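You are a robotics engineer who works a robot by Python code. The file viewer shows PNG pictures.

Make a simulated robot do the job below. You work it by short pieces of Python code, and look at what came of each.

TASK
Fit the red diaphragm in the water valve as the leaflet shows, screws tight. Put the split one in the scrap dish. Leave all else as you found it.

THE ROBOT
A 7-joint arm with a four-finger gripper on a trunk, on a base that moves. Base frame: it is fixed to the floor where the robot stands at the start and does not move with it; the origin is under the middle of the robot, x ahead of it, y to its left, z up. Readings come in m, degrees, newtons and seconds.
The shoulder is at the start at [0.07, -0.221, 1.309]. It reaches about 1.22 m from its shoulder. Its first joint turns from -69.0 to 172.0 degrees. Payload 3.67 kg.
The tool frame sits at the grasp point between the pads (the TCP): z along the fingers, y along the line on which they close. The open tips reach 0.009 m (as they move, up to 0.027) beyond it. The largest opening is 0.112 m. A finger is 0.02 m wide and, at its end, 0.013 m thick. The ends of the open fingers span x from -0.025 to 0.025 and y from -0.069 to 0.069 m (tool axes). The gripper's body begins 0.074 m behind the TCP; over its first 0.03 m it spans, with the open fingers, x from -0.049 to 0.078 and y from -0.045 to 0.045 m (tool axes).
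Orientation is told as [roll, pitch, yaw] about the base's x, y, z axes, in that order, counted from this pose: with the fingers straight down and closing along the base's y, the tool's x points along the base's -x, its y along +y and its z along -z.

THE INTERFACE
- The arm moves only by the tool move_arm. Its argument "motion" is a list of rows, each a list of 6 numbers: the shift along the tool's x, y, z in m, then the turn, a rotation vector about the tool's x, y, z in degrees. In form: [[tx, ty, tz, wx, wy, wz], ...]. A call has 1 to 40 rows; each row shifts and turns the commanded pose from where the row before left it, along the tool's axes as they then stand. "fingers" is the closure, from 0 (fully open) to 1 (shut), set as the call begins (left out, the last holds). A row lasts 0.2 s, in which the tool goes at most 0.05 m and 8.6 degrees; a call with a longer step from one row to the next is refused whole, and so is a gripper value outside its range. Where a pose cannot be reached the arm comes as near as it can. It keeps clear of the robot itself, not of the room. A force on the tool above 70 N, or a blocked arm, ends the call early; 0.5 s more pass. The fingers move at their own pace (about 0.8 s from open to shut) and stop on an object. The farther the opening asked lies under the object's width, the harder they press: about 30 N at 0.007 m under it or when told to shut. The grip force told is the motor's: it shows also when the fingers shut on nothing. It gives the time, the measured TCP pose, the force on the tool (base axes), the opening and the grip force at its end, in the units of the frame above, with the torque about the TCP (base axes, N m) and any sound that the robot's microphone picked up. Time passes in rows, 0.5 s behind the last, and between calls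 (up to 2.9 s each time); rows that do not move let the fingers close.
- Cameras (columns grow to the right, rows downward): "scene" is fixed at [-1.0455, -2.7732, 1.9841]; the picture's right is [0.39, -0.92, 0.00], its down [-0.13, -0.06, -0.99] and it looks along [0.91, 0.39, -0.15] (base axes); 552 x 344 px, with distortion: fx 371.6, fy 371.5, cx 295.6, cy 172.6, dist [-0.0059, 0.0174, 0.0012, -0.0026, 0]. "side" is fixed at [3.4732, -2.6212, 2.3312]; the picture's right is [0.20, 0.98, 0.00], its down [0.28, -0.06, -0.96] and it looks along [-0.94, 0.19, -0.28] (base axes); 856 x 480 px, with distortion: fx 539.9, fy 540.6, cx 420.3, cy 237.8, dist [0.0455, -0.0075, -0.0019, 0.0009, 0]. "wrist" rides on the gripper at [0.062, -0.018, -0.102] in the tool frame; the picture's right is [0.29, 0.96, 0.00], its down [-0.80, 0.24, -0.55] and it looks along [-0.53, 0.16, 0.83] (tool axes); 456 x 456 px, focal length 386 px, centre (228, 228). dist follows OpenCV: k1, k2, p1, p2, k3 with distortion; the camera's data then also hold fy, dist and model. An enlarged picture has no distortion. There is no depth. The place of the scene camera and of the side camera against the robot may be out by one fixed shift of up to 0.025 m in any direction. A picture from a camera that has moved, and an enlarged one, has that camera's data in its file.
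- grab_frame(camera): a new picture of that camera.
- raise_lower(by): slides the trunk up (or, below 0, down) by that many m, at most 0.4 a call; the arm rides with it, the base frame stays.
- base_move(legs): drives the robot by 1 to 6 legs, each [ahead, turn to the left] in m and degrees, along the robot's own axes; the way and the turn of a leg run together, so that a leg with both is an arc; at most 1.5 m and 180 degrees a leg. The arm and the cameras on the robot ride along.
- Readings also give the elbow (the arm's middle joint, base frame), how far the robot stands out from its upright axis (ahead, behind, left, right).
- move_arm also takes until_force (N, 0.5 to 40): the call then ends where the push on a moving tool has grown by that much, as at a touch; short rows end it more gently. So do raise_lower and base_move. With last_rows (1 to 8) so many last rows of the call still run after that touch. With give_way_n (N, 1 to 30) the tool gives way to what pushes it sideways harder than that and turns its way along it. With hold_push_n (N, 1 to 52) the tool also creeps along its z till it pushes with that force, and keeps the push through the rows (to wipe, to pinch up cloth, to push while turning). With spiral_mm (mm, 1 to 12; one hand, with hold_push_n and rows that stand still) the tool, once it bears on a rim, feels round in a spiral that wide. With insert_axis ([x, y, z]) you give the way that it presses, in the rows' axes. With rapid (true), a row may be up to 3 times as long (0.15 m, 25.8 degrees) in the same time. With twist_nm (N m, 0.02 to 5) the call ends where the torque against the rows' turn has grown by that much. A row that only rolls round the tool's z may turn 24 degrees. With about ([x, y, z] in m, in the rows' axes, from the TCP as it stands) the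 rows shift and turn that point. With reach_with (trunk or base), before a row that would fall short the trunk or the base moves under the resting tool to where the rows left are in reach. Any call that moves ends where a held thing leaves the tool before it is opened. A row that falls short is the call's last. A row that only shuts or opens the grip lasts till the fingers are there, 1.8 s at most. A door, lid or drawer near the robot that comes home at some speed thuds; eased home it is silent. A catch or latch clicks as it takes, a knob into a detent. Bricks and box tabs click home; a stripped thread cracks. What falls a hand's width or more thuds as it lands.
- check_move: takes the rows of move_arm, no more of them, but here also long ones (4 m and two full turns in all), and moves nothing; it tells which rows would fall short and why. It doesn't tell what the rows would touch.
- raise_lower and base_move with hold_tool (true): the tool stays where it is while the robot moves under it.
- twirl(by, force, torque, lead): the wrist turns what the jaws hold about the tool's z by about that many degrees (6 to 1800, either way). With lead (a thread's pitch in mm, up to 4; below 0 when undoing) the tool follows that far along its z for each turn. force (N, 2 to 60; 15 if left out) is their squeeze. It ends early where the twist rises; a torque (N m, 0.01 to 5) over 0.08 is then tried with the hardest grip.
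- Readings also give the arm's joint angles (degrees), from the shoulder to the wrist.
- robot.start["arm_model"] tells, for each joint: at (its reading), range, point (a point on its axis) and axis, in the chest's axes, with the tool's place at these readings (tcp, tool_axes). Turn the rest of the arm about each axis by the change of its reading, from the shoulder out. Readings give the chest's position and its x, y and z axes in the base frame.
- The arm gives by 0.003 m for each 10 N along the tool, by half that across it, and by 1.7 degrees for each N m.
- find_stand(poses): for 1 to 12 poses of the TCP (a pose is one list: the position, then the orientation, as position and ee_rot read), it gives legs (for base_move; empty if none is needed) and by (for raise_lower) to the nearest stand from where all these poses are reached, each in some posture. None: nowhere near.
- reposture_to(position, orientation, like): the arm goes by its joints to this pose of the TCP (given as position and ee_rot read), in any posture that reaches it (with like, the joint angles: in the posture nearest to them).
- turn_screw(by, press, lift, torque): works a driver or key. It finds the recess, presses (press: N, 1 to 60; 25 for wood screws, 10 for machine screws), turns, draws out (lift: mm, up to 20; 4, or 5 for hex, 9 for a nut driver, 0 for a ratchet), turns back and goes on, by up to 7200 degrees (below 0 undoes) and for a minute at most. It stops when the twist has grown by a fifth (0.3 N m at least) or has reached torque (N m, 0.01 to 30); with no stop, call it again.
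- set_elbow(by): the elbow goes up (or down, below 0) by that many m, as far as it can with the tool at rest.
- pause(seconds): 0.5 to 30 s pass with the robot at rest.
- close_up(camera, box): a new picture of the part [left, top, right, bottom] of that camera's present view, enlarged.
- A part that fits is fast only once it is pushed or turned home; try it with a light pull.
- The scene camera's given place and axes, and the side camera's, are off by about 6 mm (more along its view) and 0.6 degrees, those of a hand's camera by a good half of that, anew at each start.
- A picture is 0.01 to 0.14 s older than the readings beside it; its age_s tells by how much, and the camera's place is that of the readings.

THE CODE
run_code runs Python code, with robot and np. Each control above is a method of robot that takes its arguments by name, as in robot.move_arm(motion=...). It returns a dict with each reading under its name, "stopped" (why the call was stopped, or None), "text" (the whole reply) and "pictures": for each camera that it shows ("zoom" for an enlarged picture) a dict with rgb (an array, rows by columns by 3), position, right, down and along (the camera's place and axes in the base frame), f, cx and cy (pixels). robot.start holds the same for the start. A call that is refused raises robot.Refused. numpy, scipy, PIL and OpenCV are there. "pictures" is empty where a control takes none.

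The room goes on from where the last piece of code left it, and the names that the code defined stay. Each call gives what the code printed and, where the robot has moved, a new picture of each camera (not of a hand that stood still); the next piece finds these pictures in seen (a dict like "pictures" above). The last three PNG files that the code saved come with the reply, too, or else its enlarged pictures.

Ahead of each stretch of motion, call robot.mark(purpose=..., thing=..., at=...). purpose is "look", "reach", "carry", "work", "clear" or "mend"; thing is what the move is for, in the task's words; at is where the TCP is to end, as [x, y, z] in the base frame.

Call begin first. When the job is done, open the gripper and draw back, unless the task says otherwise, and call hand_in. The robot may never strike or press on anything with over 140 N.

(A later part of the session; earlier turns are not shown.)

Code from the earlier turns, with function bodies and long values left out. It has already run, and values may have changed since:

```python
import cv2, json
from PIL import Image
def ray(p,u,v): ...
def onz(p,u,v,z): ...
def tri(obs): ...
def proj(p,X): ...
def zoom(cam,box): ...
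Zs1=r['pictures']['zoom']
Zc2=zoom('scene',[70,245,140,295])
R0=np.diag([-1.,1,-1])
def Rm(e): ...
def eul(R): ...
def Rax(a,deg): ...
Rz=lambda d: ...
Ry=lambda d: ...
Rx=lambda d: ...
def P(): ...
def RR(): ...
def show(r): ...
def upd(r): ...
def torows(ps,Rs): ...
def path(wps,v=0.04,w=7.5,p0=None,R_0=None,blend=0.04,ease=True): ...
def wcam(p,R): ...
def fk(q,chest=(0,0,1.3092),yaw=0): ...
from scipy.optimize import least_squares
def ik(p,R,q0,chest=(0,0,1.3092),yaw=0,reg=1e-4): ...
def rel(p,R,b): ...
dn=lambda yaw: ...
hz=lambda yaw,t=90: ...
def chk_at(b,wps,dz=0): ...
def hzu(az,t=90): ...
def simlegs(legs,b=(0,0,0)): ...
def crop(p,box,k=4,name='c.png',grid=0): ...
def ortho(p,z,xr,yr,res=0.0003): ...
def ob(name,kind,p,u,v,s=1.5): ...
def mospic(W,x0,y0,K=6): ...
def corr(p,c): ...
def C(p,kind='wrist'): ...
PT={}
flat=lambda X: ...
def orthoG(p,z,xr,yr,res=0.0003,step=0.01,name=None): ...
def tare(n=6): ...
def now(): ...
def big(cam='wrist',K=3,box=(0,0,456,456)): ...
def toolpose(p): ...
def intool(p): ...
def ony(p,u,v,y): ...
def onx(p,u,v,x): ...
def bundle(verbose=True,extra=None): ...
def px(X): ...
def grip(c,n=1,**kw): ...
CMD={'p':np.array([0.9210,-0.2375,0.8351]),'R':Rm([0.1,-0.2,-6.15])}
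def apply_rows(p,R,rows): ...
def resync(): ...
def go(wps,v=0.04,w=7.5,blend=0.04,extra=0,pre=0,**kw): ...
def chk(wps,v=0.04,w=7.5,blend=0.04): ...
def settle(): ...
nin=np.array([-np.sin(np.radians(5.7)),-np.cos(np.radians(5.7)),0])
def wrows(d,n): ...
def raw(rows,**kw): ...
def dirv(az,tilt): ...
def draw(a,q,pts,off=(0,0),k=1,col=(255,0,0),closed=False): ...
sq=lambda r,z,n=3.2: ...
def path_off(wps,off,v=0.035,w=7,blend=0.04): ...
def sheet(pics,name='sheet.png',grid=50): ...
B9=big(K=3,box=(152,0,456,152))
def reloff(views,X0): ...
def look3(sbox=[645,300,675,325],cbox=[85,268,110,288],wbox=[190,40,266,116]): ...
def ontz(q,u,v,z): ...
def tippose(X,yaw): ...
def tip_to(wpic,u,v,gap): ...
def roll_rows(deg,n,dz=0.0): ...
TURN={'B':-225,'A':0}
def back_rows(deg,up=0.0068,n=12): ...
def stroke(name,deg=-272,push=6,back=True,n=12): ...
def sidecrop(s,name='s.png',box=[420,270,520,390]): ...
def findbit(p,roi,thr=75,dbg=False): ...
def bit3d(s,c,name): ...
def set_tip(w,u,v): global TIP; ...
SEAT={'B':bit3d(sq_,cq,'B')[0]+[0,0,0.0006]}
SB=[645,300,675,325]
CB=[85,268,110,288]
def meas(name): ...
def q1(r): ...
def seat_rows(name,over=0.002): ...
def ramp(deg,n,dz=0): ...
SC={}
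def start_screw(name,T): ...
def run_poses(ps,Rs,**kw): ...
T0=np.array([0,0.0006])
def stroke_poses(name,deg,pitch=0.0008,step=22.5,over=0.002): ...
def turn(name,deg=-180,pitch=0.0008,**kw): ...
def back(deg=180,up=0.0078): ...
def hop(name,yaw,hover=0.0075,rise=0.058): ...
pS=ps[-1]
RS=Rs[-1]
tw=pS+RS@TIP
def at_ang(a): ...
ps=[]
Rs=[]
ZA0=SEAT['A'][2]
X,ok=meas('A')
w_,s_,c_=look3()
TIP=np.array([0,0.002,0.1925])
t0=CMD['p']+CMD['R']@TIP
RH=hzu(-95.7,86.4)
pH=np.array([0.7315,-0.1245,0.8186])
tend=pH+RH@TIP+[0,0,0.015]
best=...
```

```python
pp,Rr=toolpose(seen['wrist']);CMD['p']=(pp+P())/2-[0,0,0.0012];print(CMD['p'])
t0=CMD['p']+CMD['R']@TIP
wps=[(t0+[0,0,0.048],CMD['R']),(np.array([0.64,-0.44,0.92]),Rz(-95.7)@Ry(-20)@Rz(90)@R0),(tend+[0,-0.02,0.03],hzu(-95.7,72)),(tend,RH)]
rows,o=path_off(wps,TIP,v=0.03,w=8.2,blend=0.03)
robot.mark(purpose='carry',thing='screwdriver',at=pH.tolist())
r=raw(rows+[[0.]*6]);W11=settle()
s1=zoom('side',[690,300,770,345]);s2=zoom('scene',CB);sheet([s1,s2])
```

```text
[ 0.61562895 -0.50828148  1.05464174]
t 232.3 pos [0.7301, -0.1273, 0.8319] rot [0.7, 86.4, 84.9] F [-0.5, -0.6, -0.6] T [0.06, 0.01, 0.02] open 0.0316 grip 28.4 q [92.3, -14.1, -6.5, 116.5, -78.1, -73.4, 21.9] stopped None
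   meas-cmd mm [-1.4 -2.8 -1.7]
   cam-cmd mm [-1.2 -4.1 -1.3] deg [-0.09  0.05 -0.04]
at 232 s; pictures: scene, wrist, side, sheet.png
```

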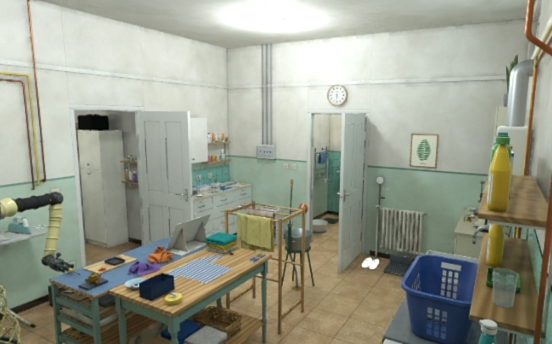

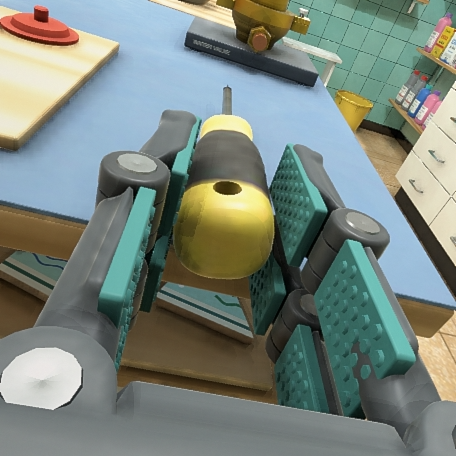

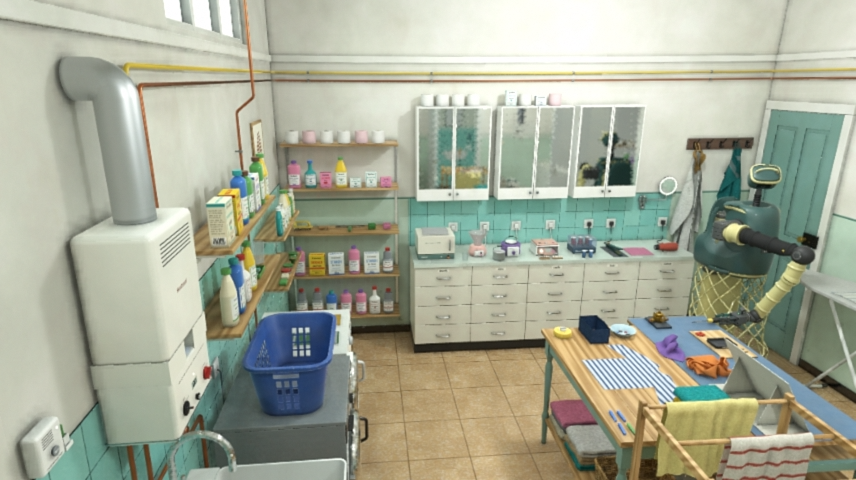

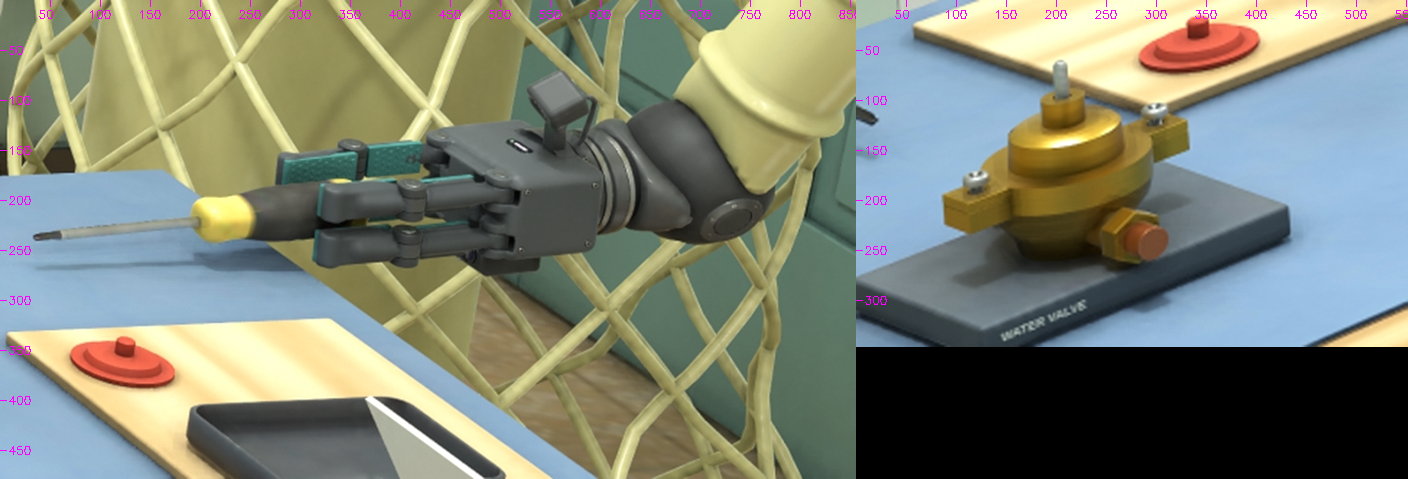

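```python
CMD['p']=np.array([0.7302,-0.1275,0.8322])
r=raw(wrows(-nin*0.0015+[0,0,-0.009],2)+wrows([0,0,-0.009],6),until_force=2.5)
s1=zoom('side',[690,300,770,345]);sheet([s1])
```

```text
t 234.4 pos [0.7332, -0.1254, 0.818] rot [0.4, 86.4, 84.5] F [-0.3, 0.9, -0.7] T [0.05, -0.02, 0.02] open 0.0316 grip 28.0 q [91.5, -11.2, -4.3, 115.1, -79.6, -76.7, 22.3] stopped stopped in row 8: the force on the tool changed by as much as was asked; the commanded pose now lies on the row's line, as far along as the tool got
t: 234.4
position: [0.7332, -0.1254, 0.818]
ee_rot: [0.4, 86.4, 84.5]
ft_force: [-0.3, 0.9, -0.7]
torque: [0.05, -0.02, 0.02]
opening: 0.0316
gripper_force: 28.0
joint angles: [91.5, -11.2, -4.3, 115.1, -79.6, -76.7, 22.3]
elbow: [0.906, 0.1554, 1.2855]
joints allow a turn about the tool's z of: [150.0, -190.0]
trunk travel left (down, up): [-0.756, 0.084]
robot x, y, heading: [0.3344, 0.2992, -1.9]
stands out: [0.667, 0.28, 0.3, 0.441]
chest position: [0.3296, 0.3009, 1.3075]
chest axes: [[0.9993, -0.0384, -0.0002], [0.0384, 0.9993, 0.0002], [0.0002, -0.0003, 1.0]]
stopped in row 8: the force on the tool changed by as much as was asked; the commanded pose now lies on the row's line, as far along as the tool got
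at 234 s; pictures: scene, wrist, side, sheet.png
```

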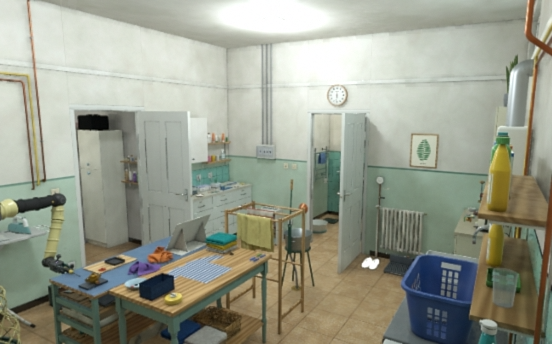

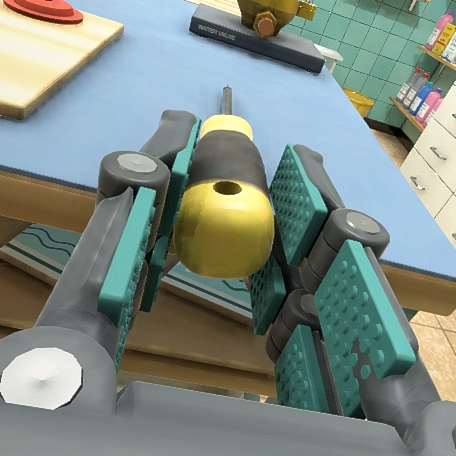

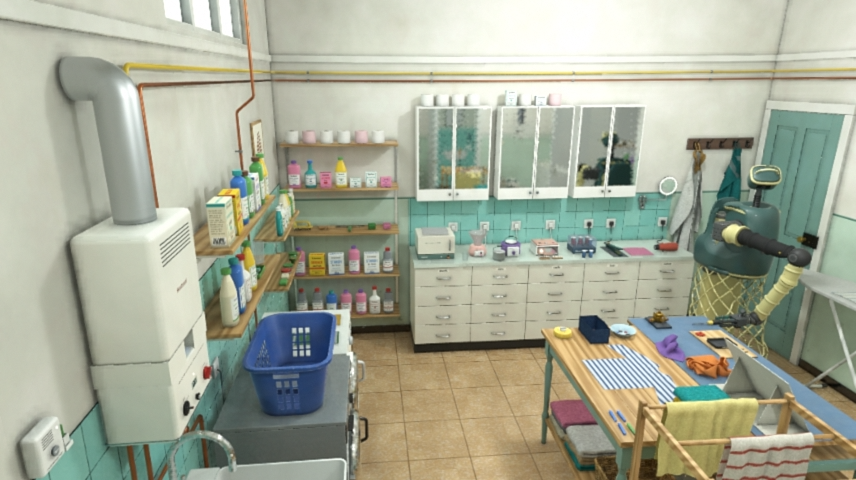

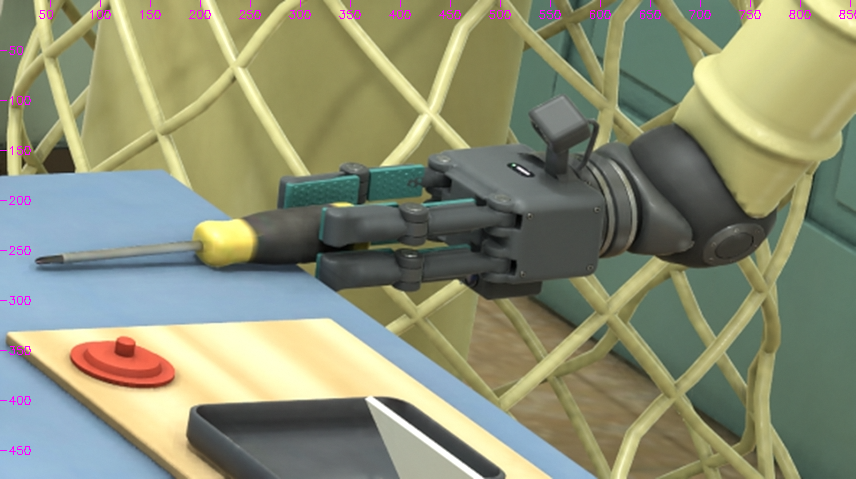

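```python
CMD['p']=np.array([0.7322,-0.1257,0.8180]);EDGE_H=(CMD['p'].copy(),CMD['R'].copy())
robot.mark(purpose='clear',thing='screwdriver',at=(CMD['p']-nin*0.05).tolist())
grip(0.46)
s1=zoom('side',[690,300,770,345]);REF_S=zoom('side',SB);REF_C=zoom('scene',CB)
VC=(PT['sA']+PT['sB'])/2;VAZ=np.degrees(np.arctan2(*(PT['sB']-PT['sA'])[1::-1]));print(VC,VAZ,np.linalg.norm(PT['sB']-PT['sA']))
def circ(c,r,z): return [[c[0]+r*np.cos(t),c[1]+r*np.sin(t),z] for t in np.linspace(0,2*np.pi,73)]
def rect(c,az,hx,hy,z): return [np.array([c[0],c[1],z])+Rz(az)@[x,y,0] for x,y in[(hx,hy),(hx,-hy),(-hx,-hy),(-hx,hy),(hx,hy)]]
def overlay(p,kind,curves,box=None,k=3,col=(255,0,255)):
    box=box or [0,0,p['rgb'].shape[1],p['rgb'].shape[0]]
    a=cv2.resize(p['rgb'][box[1]:box[3],box[0]:box[2]],None,fx=k,fy=k,interpolation=cv2.INTER_CUBIC)
    for cv_ in curves: draw(a,C(p,kind),cv_,np.array(box[:2])-0.5+0.5/k,k,col)
    return a
def hcat(ims,name='o.png'):
    h=max(a.shape[0] for a in ims);Image.fromarray(np.hstack([np.pad(a,((0,h-a.shape[0]),(0,0),(0,0))) for a in ims])).save(name)
def cover_model(c,az=VAZ,dz=0):
    return [circ(c,0.034,0.859+dz),circ(c,0.0235,0.859+dz),circ(c,0.0235,0.875+dz),circ(c,0.009,0.893+dz),rect(c,az,0.053,0.0095,0.859+dz)]
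m=cover_model(VC)
hcat([overlay(REF_S,'side',m,[300,170,540,400]),overlay(REF_C,'scene',m,[70,50,350,260])])
hcat([overlay(B9,'wrist',m,[160,100,600,420],2),s1['rgb']],'o2.png')
```

```text
t 235.3 pos [0.733, -0.1244, 0.8161] rot [0.5, 86.3, 84.8] F [0.3, -0.3, -0.8] T [0.0, 0.02, -0.04] open 0.0605 grip 0.1 q [91.6, -11.2, -4.3, 115.0, -79.6, -76.7, 22.1] stopped None
[ 0.66101124 -0.5159477   0.86311181] -6.197949227627796 0.08607071171042913
at 235 s; pictures: scene, wrist, side, o.png, o2.png
```

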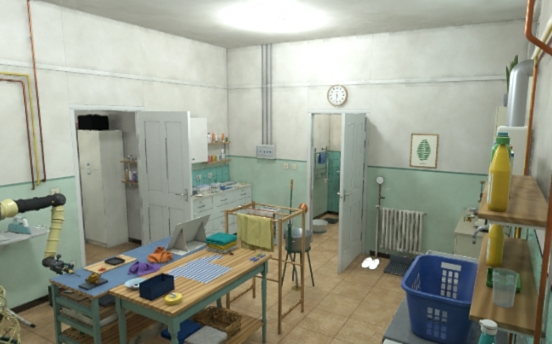

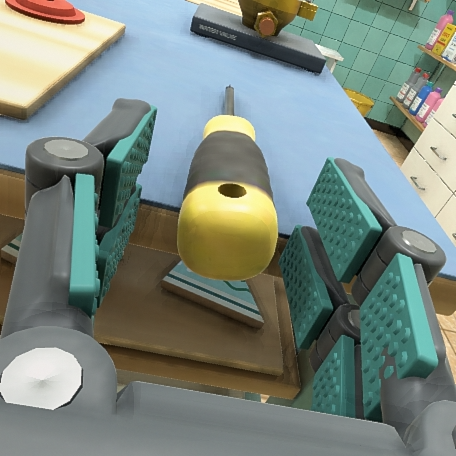

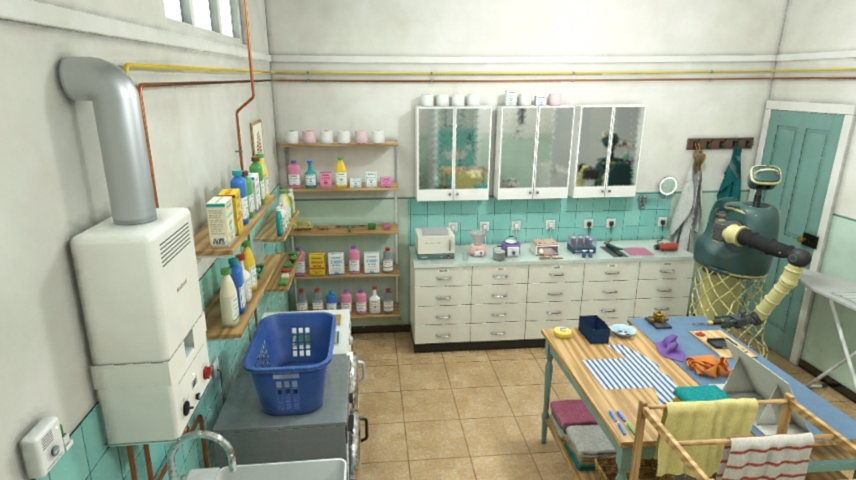

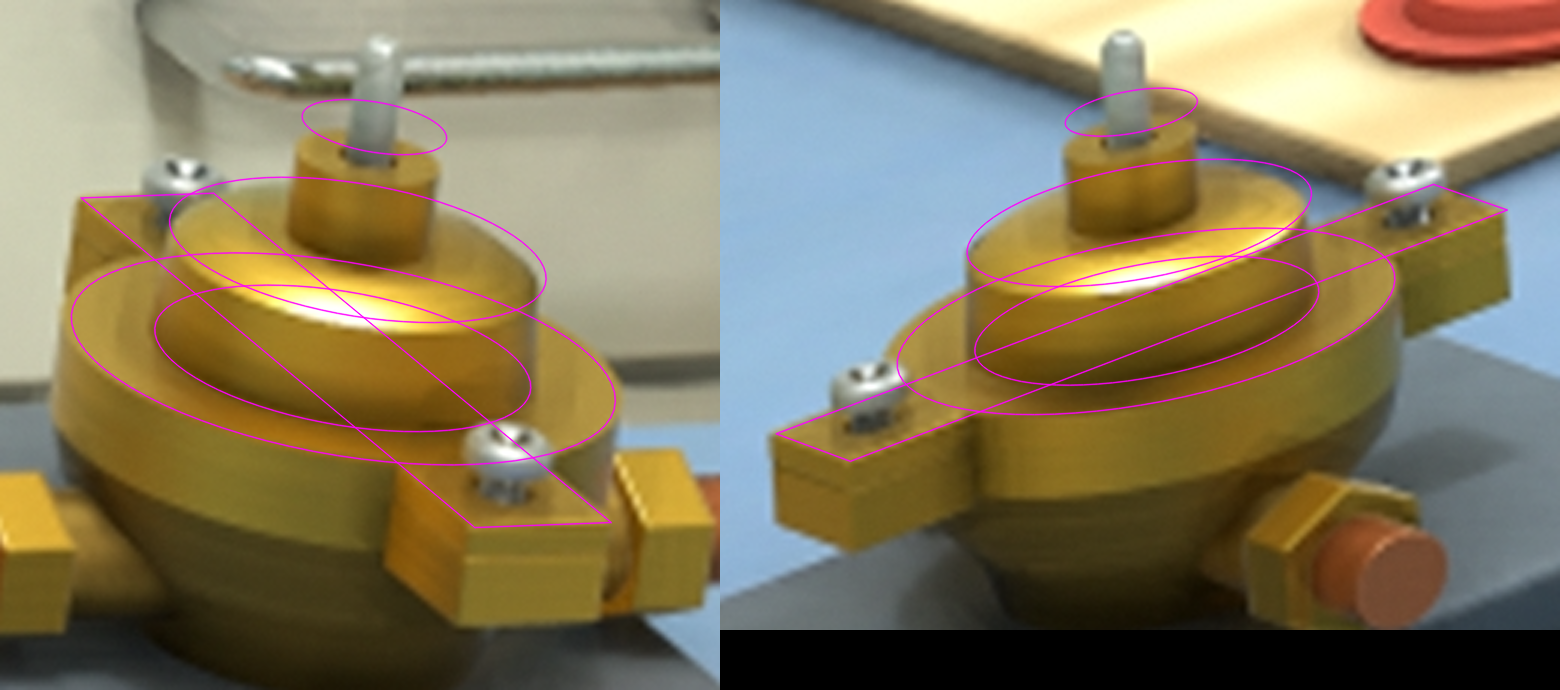

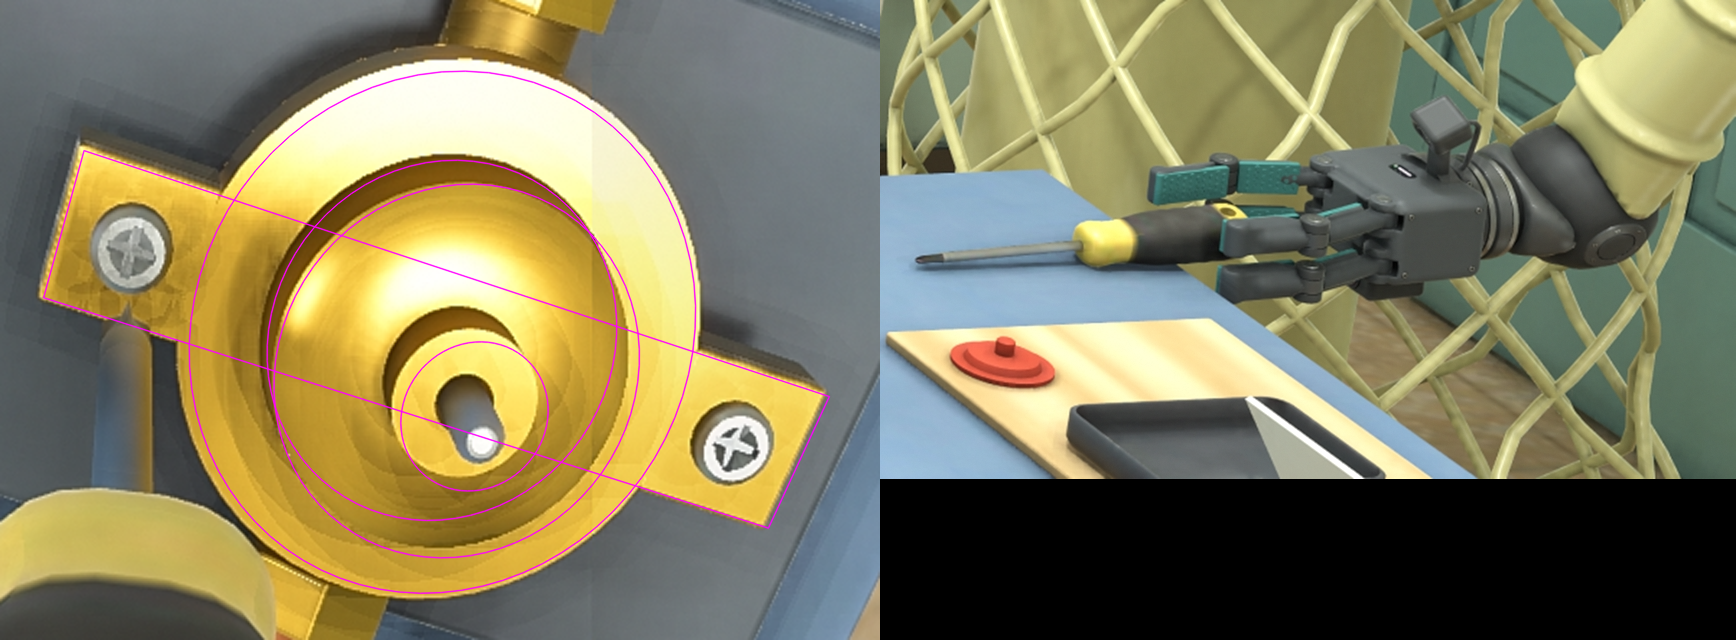

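```python
VC=np.array([0.6613,-0.5163,0.859]);RV=dn(VAZ)
pv=np.array([VC[0],VC[1],0.915])
wps=[(CMD['p']-nin*0.012+[0,0,0.07],hzu(-95.7,80)),(np.array([0.69,-0.36,0.98]),Rz(-95.7)@Ry(-25)@Rz(130)@R0),(pv+[0,0.005,0.045],dn(VAZ+6)),(pv,RV)]
chk(wps,w=8)
robot.mark(purpose='reach',thing='valve cover',at=[VC[0],VC[1],0.885])
go(wps,w=8,extra=1);W12=settle()
B12=big(K=2)
def cover_model(c,az=VAZ,dz=0):
    return [circ(c,0.035,0.859+dz),circ(c,0.0237,0.859+dz),circ(c,0.009,0.889+dz),rect(c,az,0.053,0.0095,0.859+dz)]
hcat([overlay(B12,'wrist',cover_model(VC),k=1)])
```

```text
19 every row is in reach
t 240.2 pos [0.6638, -0.5157, 0.9148] rot [-0.2, -0.1, -6.2] F [0.0, 0.1, 0.4] T [0.01, 0.0, 0.0] open 0.0605 grip 0.0 q [118.2, 29.2, -55.3, 104.0, -111.1, 39.6, 68.9] stopped None
   meas-cmd mm [ 2.5  0.6 -0.2] deg [-0.21 -0.08 -0.  ]
   cam-cmd mm [ 3.   2.4 -1.7] deg [-0.14 -0.02  0.15]
at 240 s; pictures: scene, wrist, side, o.png
```

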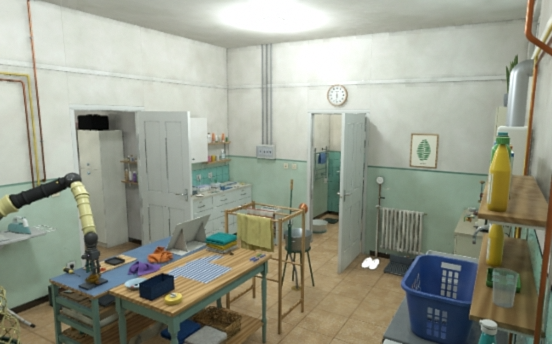

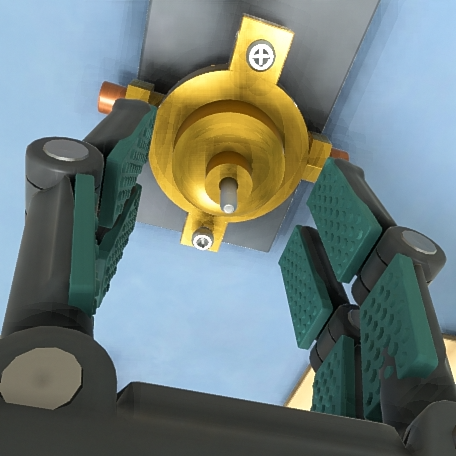

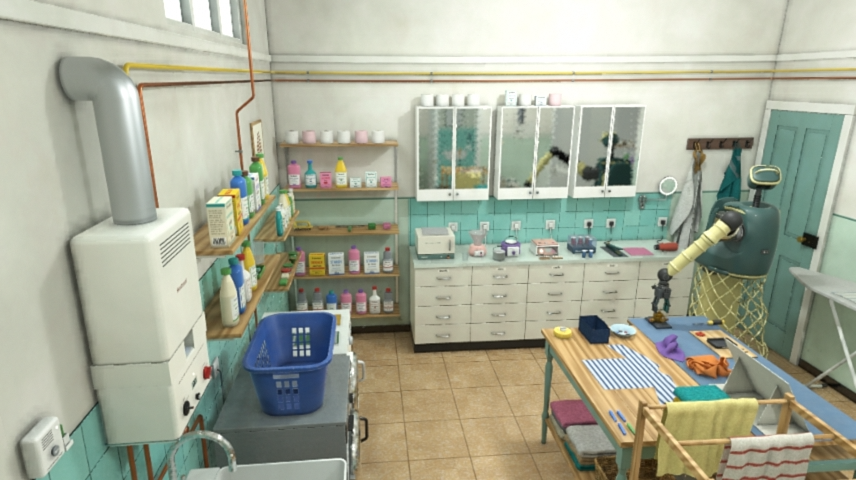

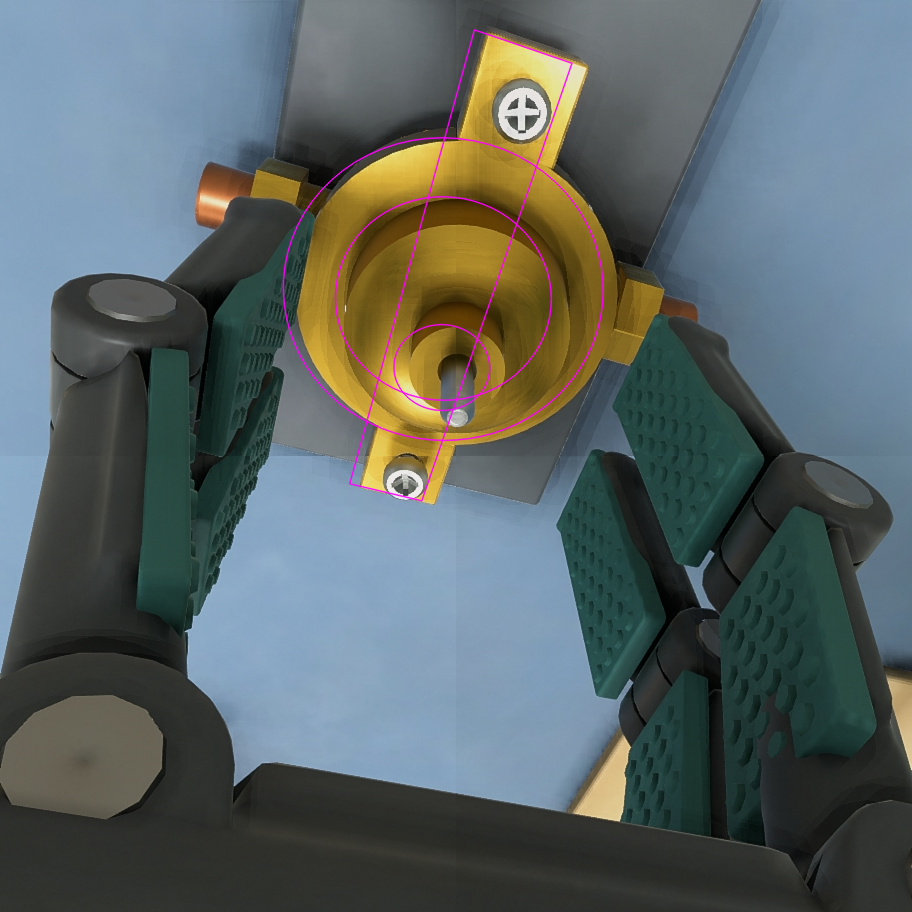

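```python
def fitobj(pic,pts,R=None,yaw0=None,z=None,verbose=True):
    """pts: [(object point (x along valve, y, z above ref), (u,v))]; returns origin relative to TCP in world axes, and azimuth"""
    q=C(intool(pic));R=CMD['R'] if R is None else R;yaw0=VAZ if yaw0 is None else yaw0
    def f(x):
        r=[(proj(q,R.T@(x[:3]+Rz(yaw0+x[3]*1e3)@np.array(a)))-b) for a,b in pts]
        r=list(np.concatenate(r))
        if z is not None: r.append((x[2]-z)/0.0005)
        r.append(x[3]*1e3/30)
        return np.array(r)
    s=least_squares(f,[0,0,-0.05,0],x_scale=1e-3)
    if verbose: print('rel',s.x[:3].round(4),'az',round(yaw0+s.x[3]*1e3,2),'res',s.fun.round(1))
    return s.x[:3],yaw0+s.x[3]*1e3
ex,ey=0.0533,0.0098
relv,az=fitobj(B12,[((0,0,0.046),(457,418)),((-ex,-ey,0),(489,31)),((-ex,ey,0),(590,67)),((ex,-ey,0),(360,487)),((ex,ey,0),(434,503)),((-0.043,0,0.008),(521.5,113.5)),((0.043,0,0.008),(403,484))])
print('tcp by valve',VC-relv,CMD['p'])
```

```text
rel [-0.0029  0.0006 -0.0537] az -6.34 res [ 0.3 -1.3 -0.8  0.3 -1.4 -1.3 -1.3  0.5 -1.1  1.8  2.2  1.3  1.7 -0.8
 -0. ]
tcp by valve [ 0.66422123 -0.51690734  0.91268792] [ 0.6613 -0.5163  0.915 ]
at 240 s; pictures: none, as the robot has not moved
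```

```python
CMD['p']=VC-relv
pg=np.array([VC[0],VC[1],0.859+0.0267])
go([(pg,CMD['R'])],v=0.012)
grip(1.0)
COV_G=(CMD['p'].copy(),CMD['R'].copy());G_W=big(K=2);G_S=zoom('side',SB);G_C=zoom('scene',CB)
robot.mark(purpose='carry',thing='valve cover',at=(pg+[0,0,0.065]).tolist())
r=raw(wrows([0,0,0.012],3),until_force=12)
s_=zoom('side',SB);c_=zoom('scene',CB);sheet([s_,c_]);Image.fromarray(G_W['rgb']).save('b.png')
```

```text
t 241.5 pos [0.6601, -0.516, 0.8884] rot [-0.2, -0.1, -6.2] F [-1.2, -0.5, -0.7] T [-0.01, -0.01, -0.01] open 0.0605 grip 0.1 q [116.4, 30.9, -53.3, 103.1, -109.5, 38.1, 67.4] stopped None
   meas-cmd mm [-1.2  0.3  2.7] deg [-0.21 -0.08 -0.  ]
t 243.2 pos [0.6594, -0.5154, 0.8878] rot [-0.2, 0.0, -6.2] F [-0.6, -0.2, 0.4] T [-0.03, -0.01, -0.02] open 0.0447 grip 30.2 q [116.5, 31.0, -53.1, 103.2, -109.7, 37.8, 67.5] stopped None
t 244.2 pos [0.6599, -0.5156, 0.901] rot [0.1, -0.2, -6.1] F [-0.9, -0.4, -1.8] T [0.03, -0.02, 0.0] open 0.0447 grip 29.9 q [117.3, 30.0, -54.4, 103.8, -110.2, 38.9, 67.8] stopped None
   meas-cmd mm [-1.4  0.7  3.3]
at 244 s; pictures: scene, wrist, side, sheet.png, b.png
```

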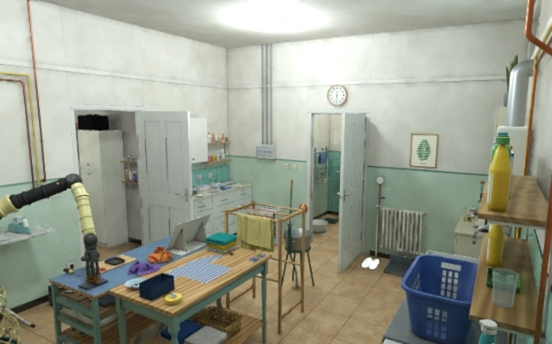

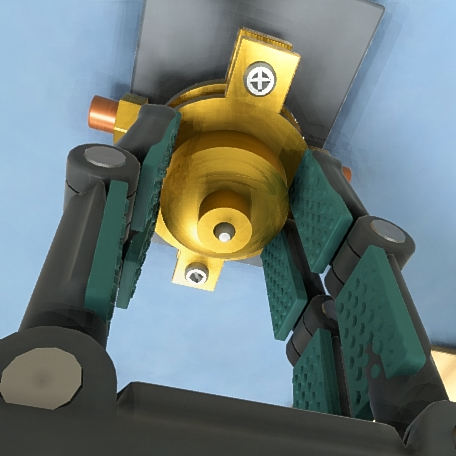

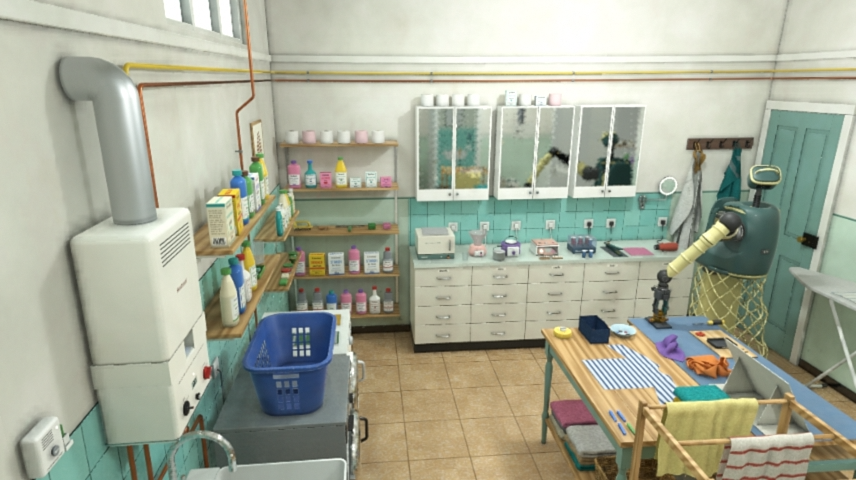

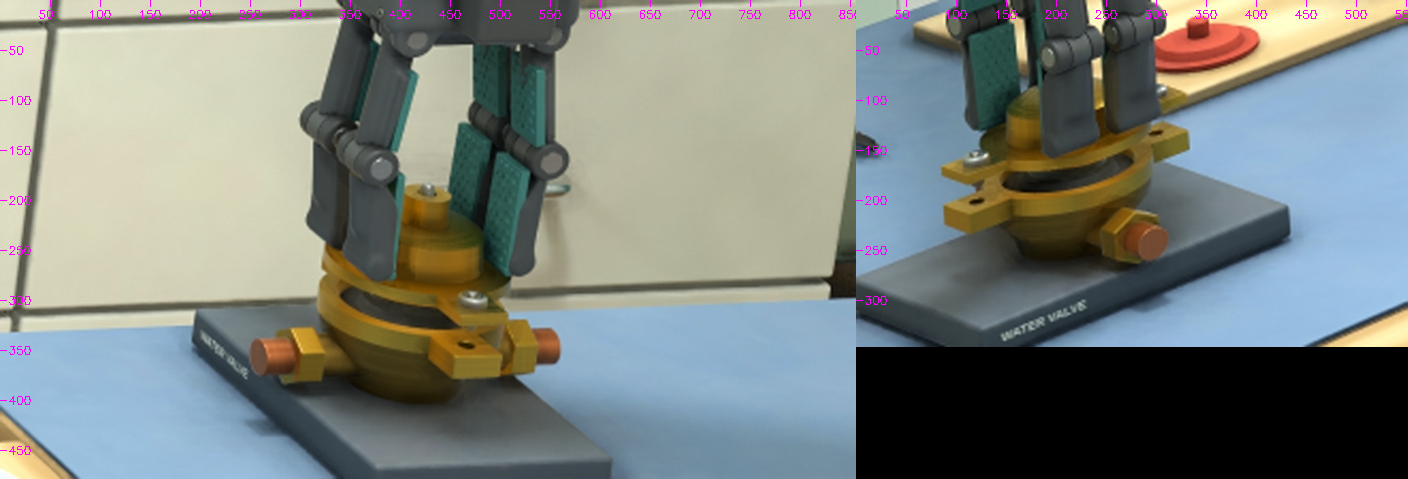

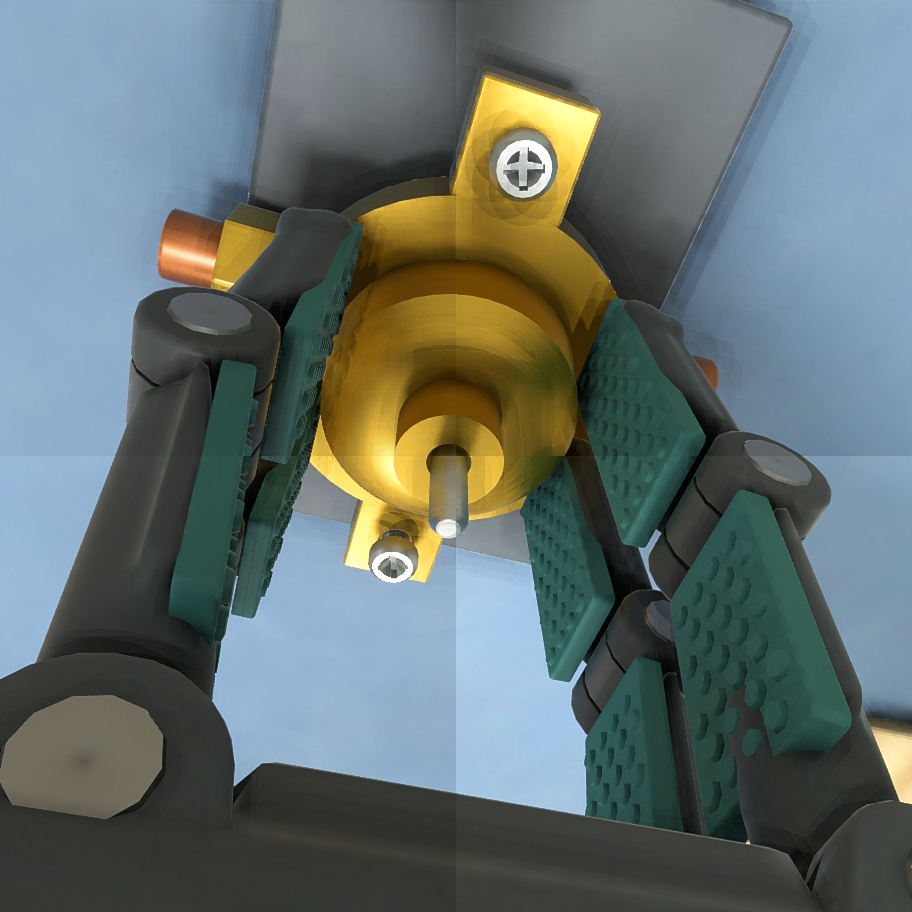

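```python
print('purple',onz(C(Zc2,'scene'),430,203,0.80),onz(C(Zc2,'scene'),510,215,0.80),onz(C(Zs1,'side'),200,232,0.80),onz(C(Zs1,'side'),285,195,0.82))
CMD['p']=CMD['p']+[-0.0012,0.0005,0.0025];COV_G=(CMD['p']-[0,0,0.012],CMD['R'].copy())
CP=np.array([0.815,-0.515]);ztab=0.799
pc=np.array([CP[0],CP[1],COV_G[0][2]-(0.8545-ztab)])
top=COV_G[0]+[0,0,0.082]
wps=[(top,CMD['R']),(np.array([CP[0]-0.03,CP[1],top[2]-0.005]),CMD['R']),(pc+[0,0,0.02],CMD['R'])]
rows,o=path(wps,0.022,7,CMD['p'],CMD['R'],0.012);print(np.array([p-COV_G[0] for p,R in o]).round(4)[:7],len(rows))
robot.mark(purpose='carry',thing='valve cover',at=pc.tolist())
r=raw(rows+[[0.]*6])
s_=zoom('side',[640,300,700,340]);c_=zoom('scene',[82,262,122,292]);sheet([s_,c_])
```

```text
purple [ 0.88593815 -0.58712743  0.8       ] [ 0.89859319 -0.68920768  0.8       ] [ 0.89058524 -0.68533692  0.8       ] [ 0.84852826 -0.5284401   0.82      ]
[[0.     0.     0.012 ]
 [0.     0.     0.0224]
 [0.     0.     0.0431]
 [0.     0.     0.0639]
 [0.0048 0.     0.0797]
 [0.0234 0.0001 0.0811]
 [0.0442 0.0003 0.0802]] 16
t 248.0 pos [0.8137, -0.5127, 0.8541] rot [0.1, -0.1, -6.2] F [0.1, -0.1, -2.5] T [0.01, 0.02, 0.03] open 0.0447 grip 29.6 q [105.7, 23.2, -48.1, 89.4, -111.5, 44.0, 86.3] stopped None
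   meas-cmd mm [-1.3  2.3  1.4]
at 248 s; pictures: scene, wrist, side, sheet.png
```

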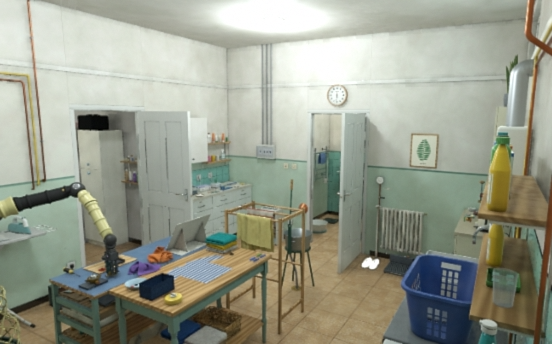

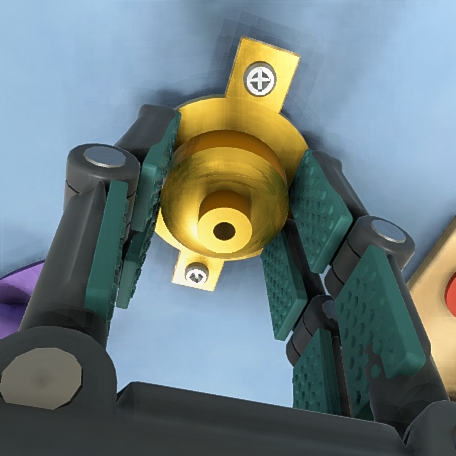

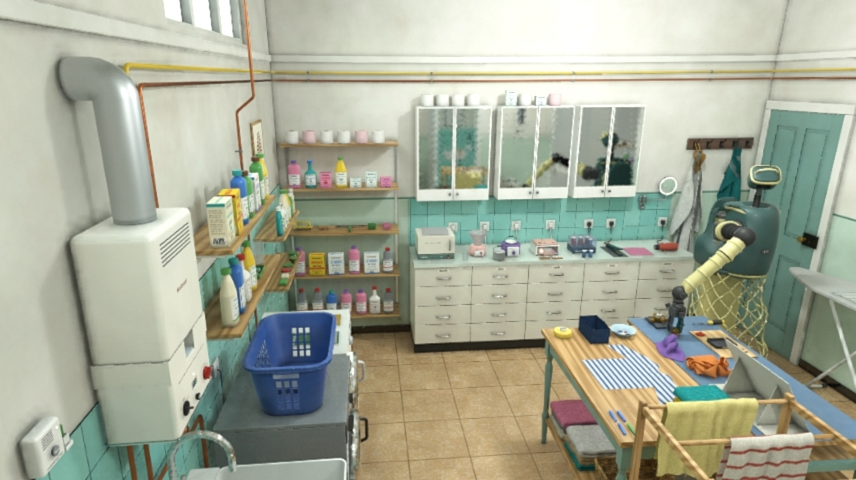

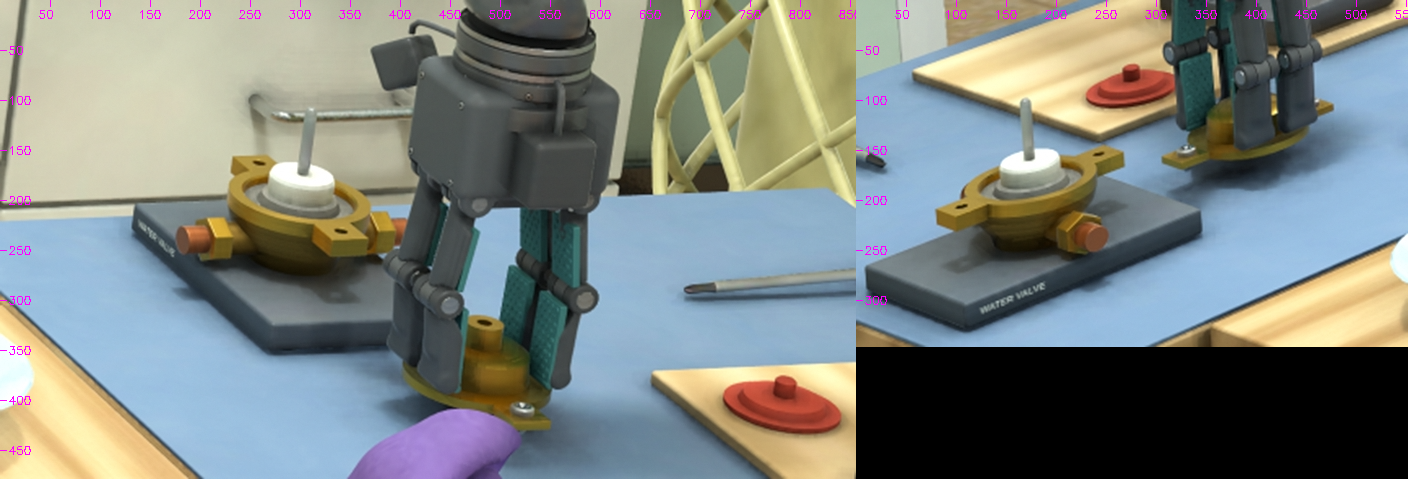

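```python
PIN_S,PIN_C=zoom('side',SB),zoom('scene',CB)
r=raw(wrows([0,0,-0.012],3)+wrows([0,0,-0.015],9),until_force=4)
s_=zoom('side',[660,315,690,340]);c_=zoom('scene',[98,266,123,286]);sheet([s_,c_])
```

```text
t 249.9 pos [0.8137, -0.5134, 0.8376] rot [0.1, 0.0, -6.2] F [0.8, 0.9, -0.3] T [-0.03, 0.02, 0.01] open 0.0447 grip 29.8 q [104.3, 23.6, -47.2, 88.6, -110.7, 43.4, 86.0] stopped stopped in row 7: the force on the tool changed by as much as was asked; the commanded pose now lies on the row's line, as far along as the tool got
t: 249.9
position: [0.8137, -0.5134, 0.8376]
ee_rot: [0.1, 0.0, -6.2]
ft_force: [0.8, 0.9, -0.3]
torque: [-0.03, 0.02, 0.01]
opening: 0.0447
gripper_force: 29.8
joint angles: [104.3, 23.6, -47.2, 88.6, -110.7, 43.4, 86.0]
elbow: [0.8417, -0.1727, 1.3978]
joints allow a turn about the tool's z of: [90.0, -290.0]
trunk travel left (down, up): [-0.757, 0.083]
robot x, y, heading: [0.3344, 0.2992, -1.9]
stands out: [0.617, 0.28, 0.3, 0.856]
chest position: [0.3297, 0.3005, 1.3089]
chest axes: [[0.9993, -0.0384, -0.0003], [0.0384, 0.9993, 0.0007], [0.0003, -0.0008, 1.0]]
stopped in row 7: the force on the tool changed by as much as was asked; the commanded pose now lies on the row's line, as far along as the tool got
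at 250 s; pictures: scene, wrist, side, sheet.png
```

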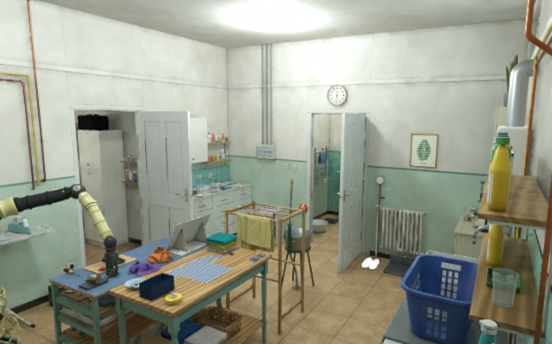

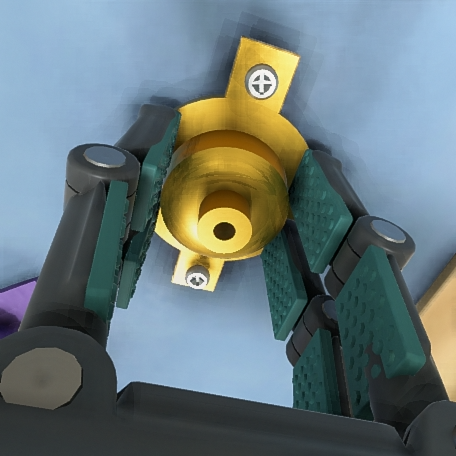

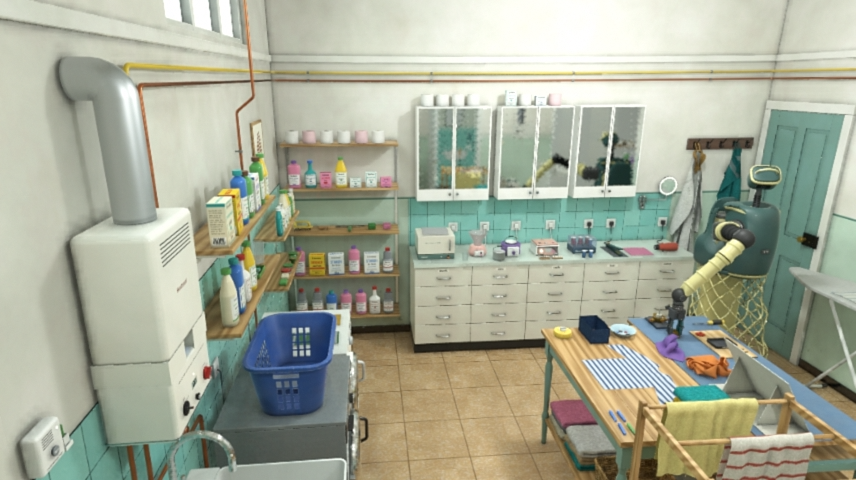

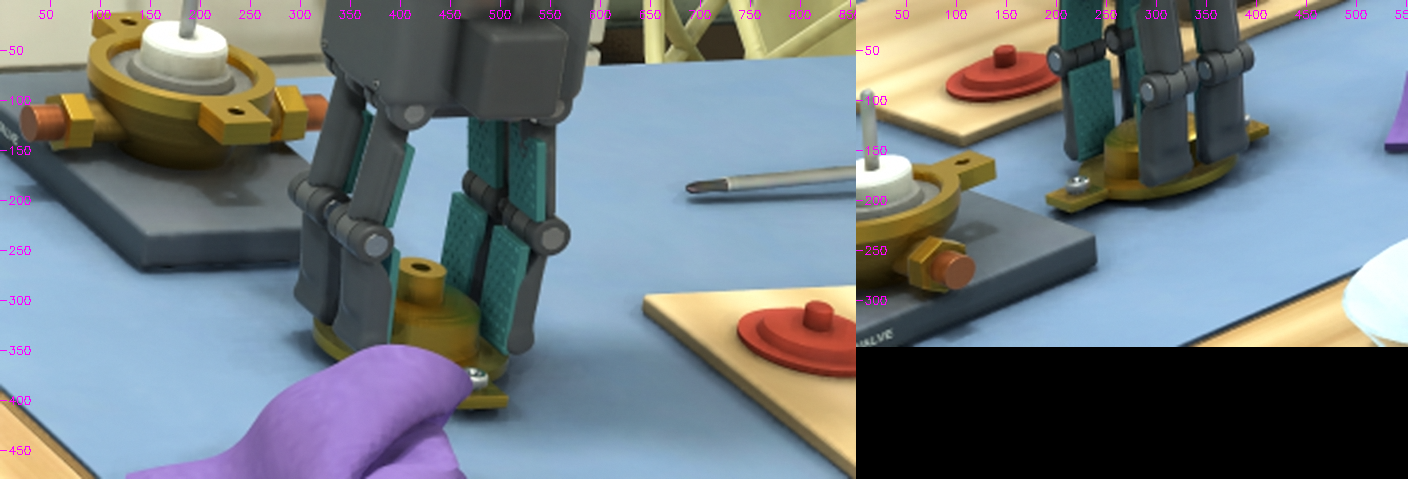

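```python
def earfit(s,c,ps,pc_):
    return tri([(C(s,'side'),*ps),(C(c,'scene'),*pc_)])
hcat([overlay(s_,'side',cover_model([0.8152,-0.5145],dz=-0.0505),[300,300,560,440],4),overlay(c_,'scene',cover_model([0.8152,-0.5145],dz=-0.0505),[170,90,430,240],4)])
crop(c_,[170,130,330,230],8,'c.png',10)
wn=big(K=2);hcat([G_W['rgb'][20:620,300:640],wn['rgb'][20:620,300:640]],'w.png')
```

```text
at 250 s; pictures: c.png, w.png
```

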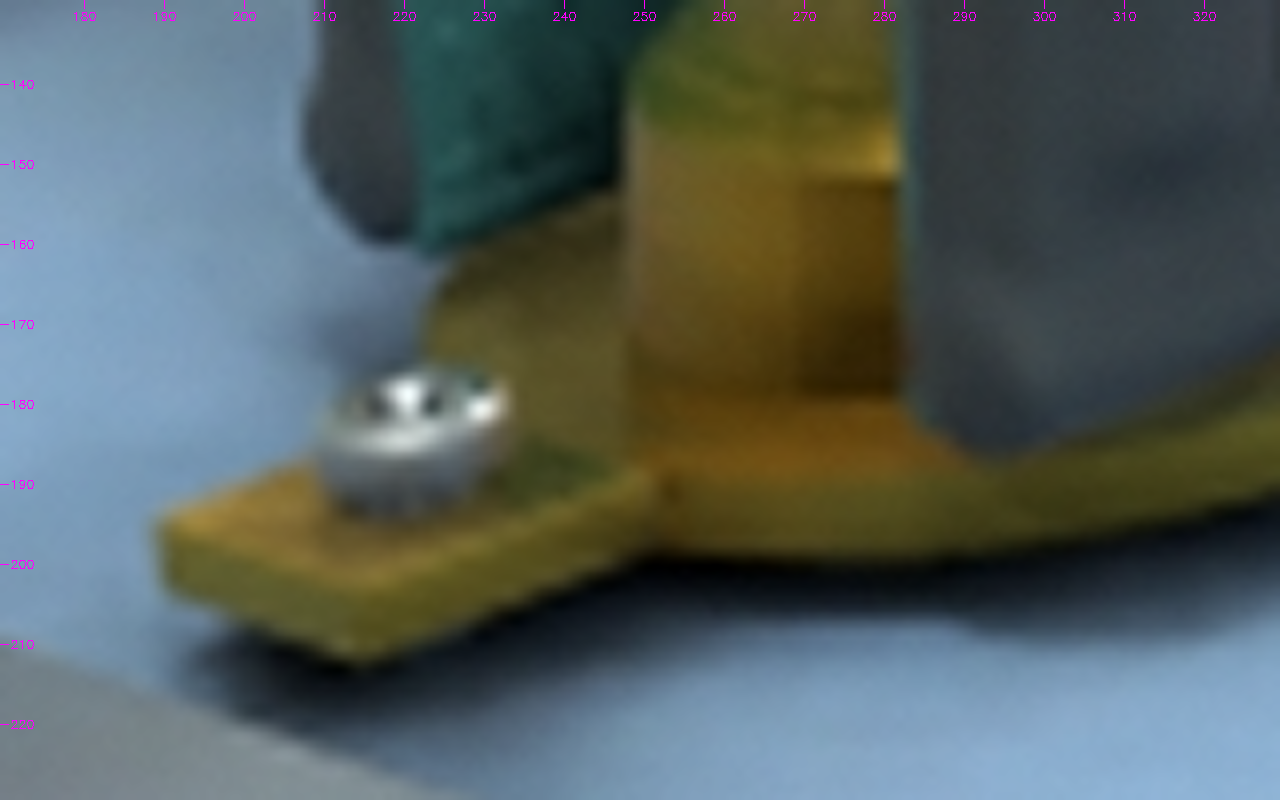

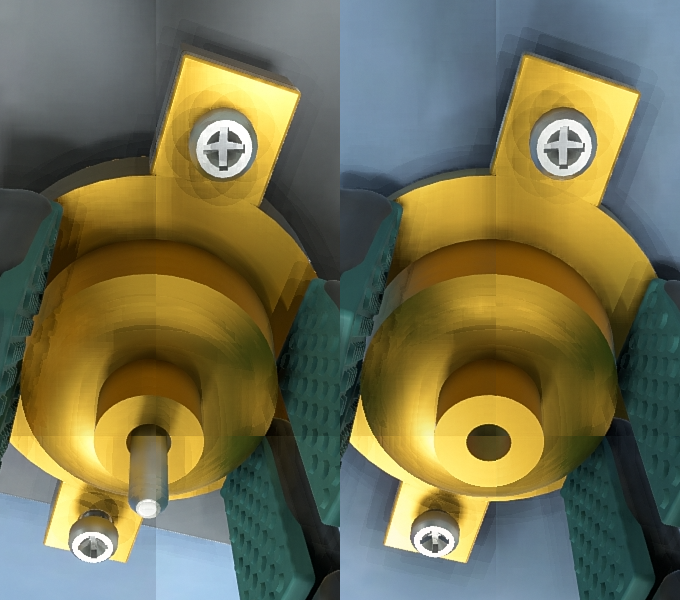

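```python
r=raw(wrows([0,0,-0.0072],6),until_force=8)
c_=zoom('scene',[98,266,123,286]);crop(c_,[170,130,330,230],6,'c.png',10)
```

```text
t 251.3 pos [0.8133, -0.5131, 0.8376] rot [0.0, -0.1, -6.2] F [-0.2, -0.7, 0.1] T [-0.06, 0.01, 0.0] open 0.0447 grip 29.3 q [104.3, 23.5, -47.2, 88.7, -110.5, 43.4, 85.8] stopped stopped in row 5: the force on the tool changed by as much as was asked; the commanded pose now lies on the row's line, as far along as the tool got
t: 251.3
position: [0.8133, -0.5131, 0.8376]
ee_rot: [0.0, -0.1, -6.2]
ft_force: [-0.2, -0.7, 0.1]
torque: [-0.06, 0.01, 0.0]
opening: 0.0447
gripper_force: 29.3
joint angles: [104.3, 23.5, -47.2, 88.7, -110.5, 43.4, 85.8]
elbow: [0.8417, -0.1727, 1.3978]
joints allow a turn about the tool's z of: [90.0, -290.0]
trunk travel left (down, up): [-0.757, 0.083]
robot x, y, heading: [0.3344, 0.2992, -1.9]
stands out: [0.616, 0.28, 0.3, 0.856]
chest position: [0.3297, 0.3005, 1.3088]
chest axes: [[0.9993, -0.0384, -0.0002], [0.0384, 0.9993, 0.0007], [0.0002, -0.0007, 1.0]]
stopped in row 5: the force on the tool changed by as much as was asked; the commanded pose now lies on the row's line, as far along as the tool got
at 251 s; pictures: scene, wrist, side, c.png
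```

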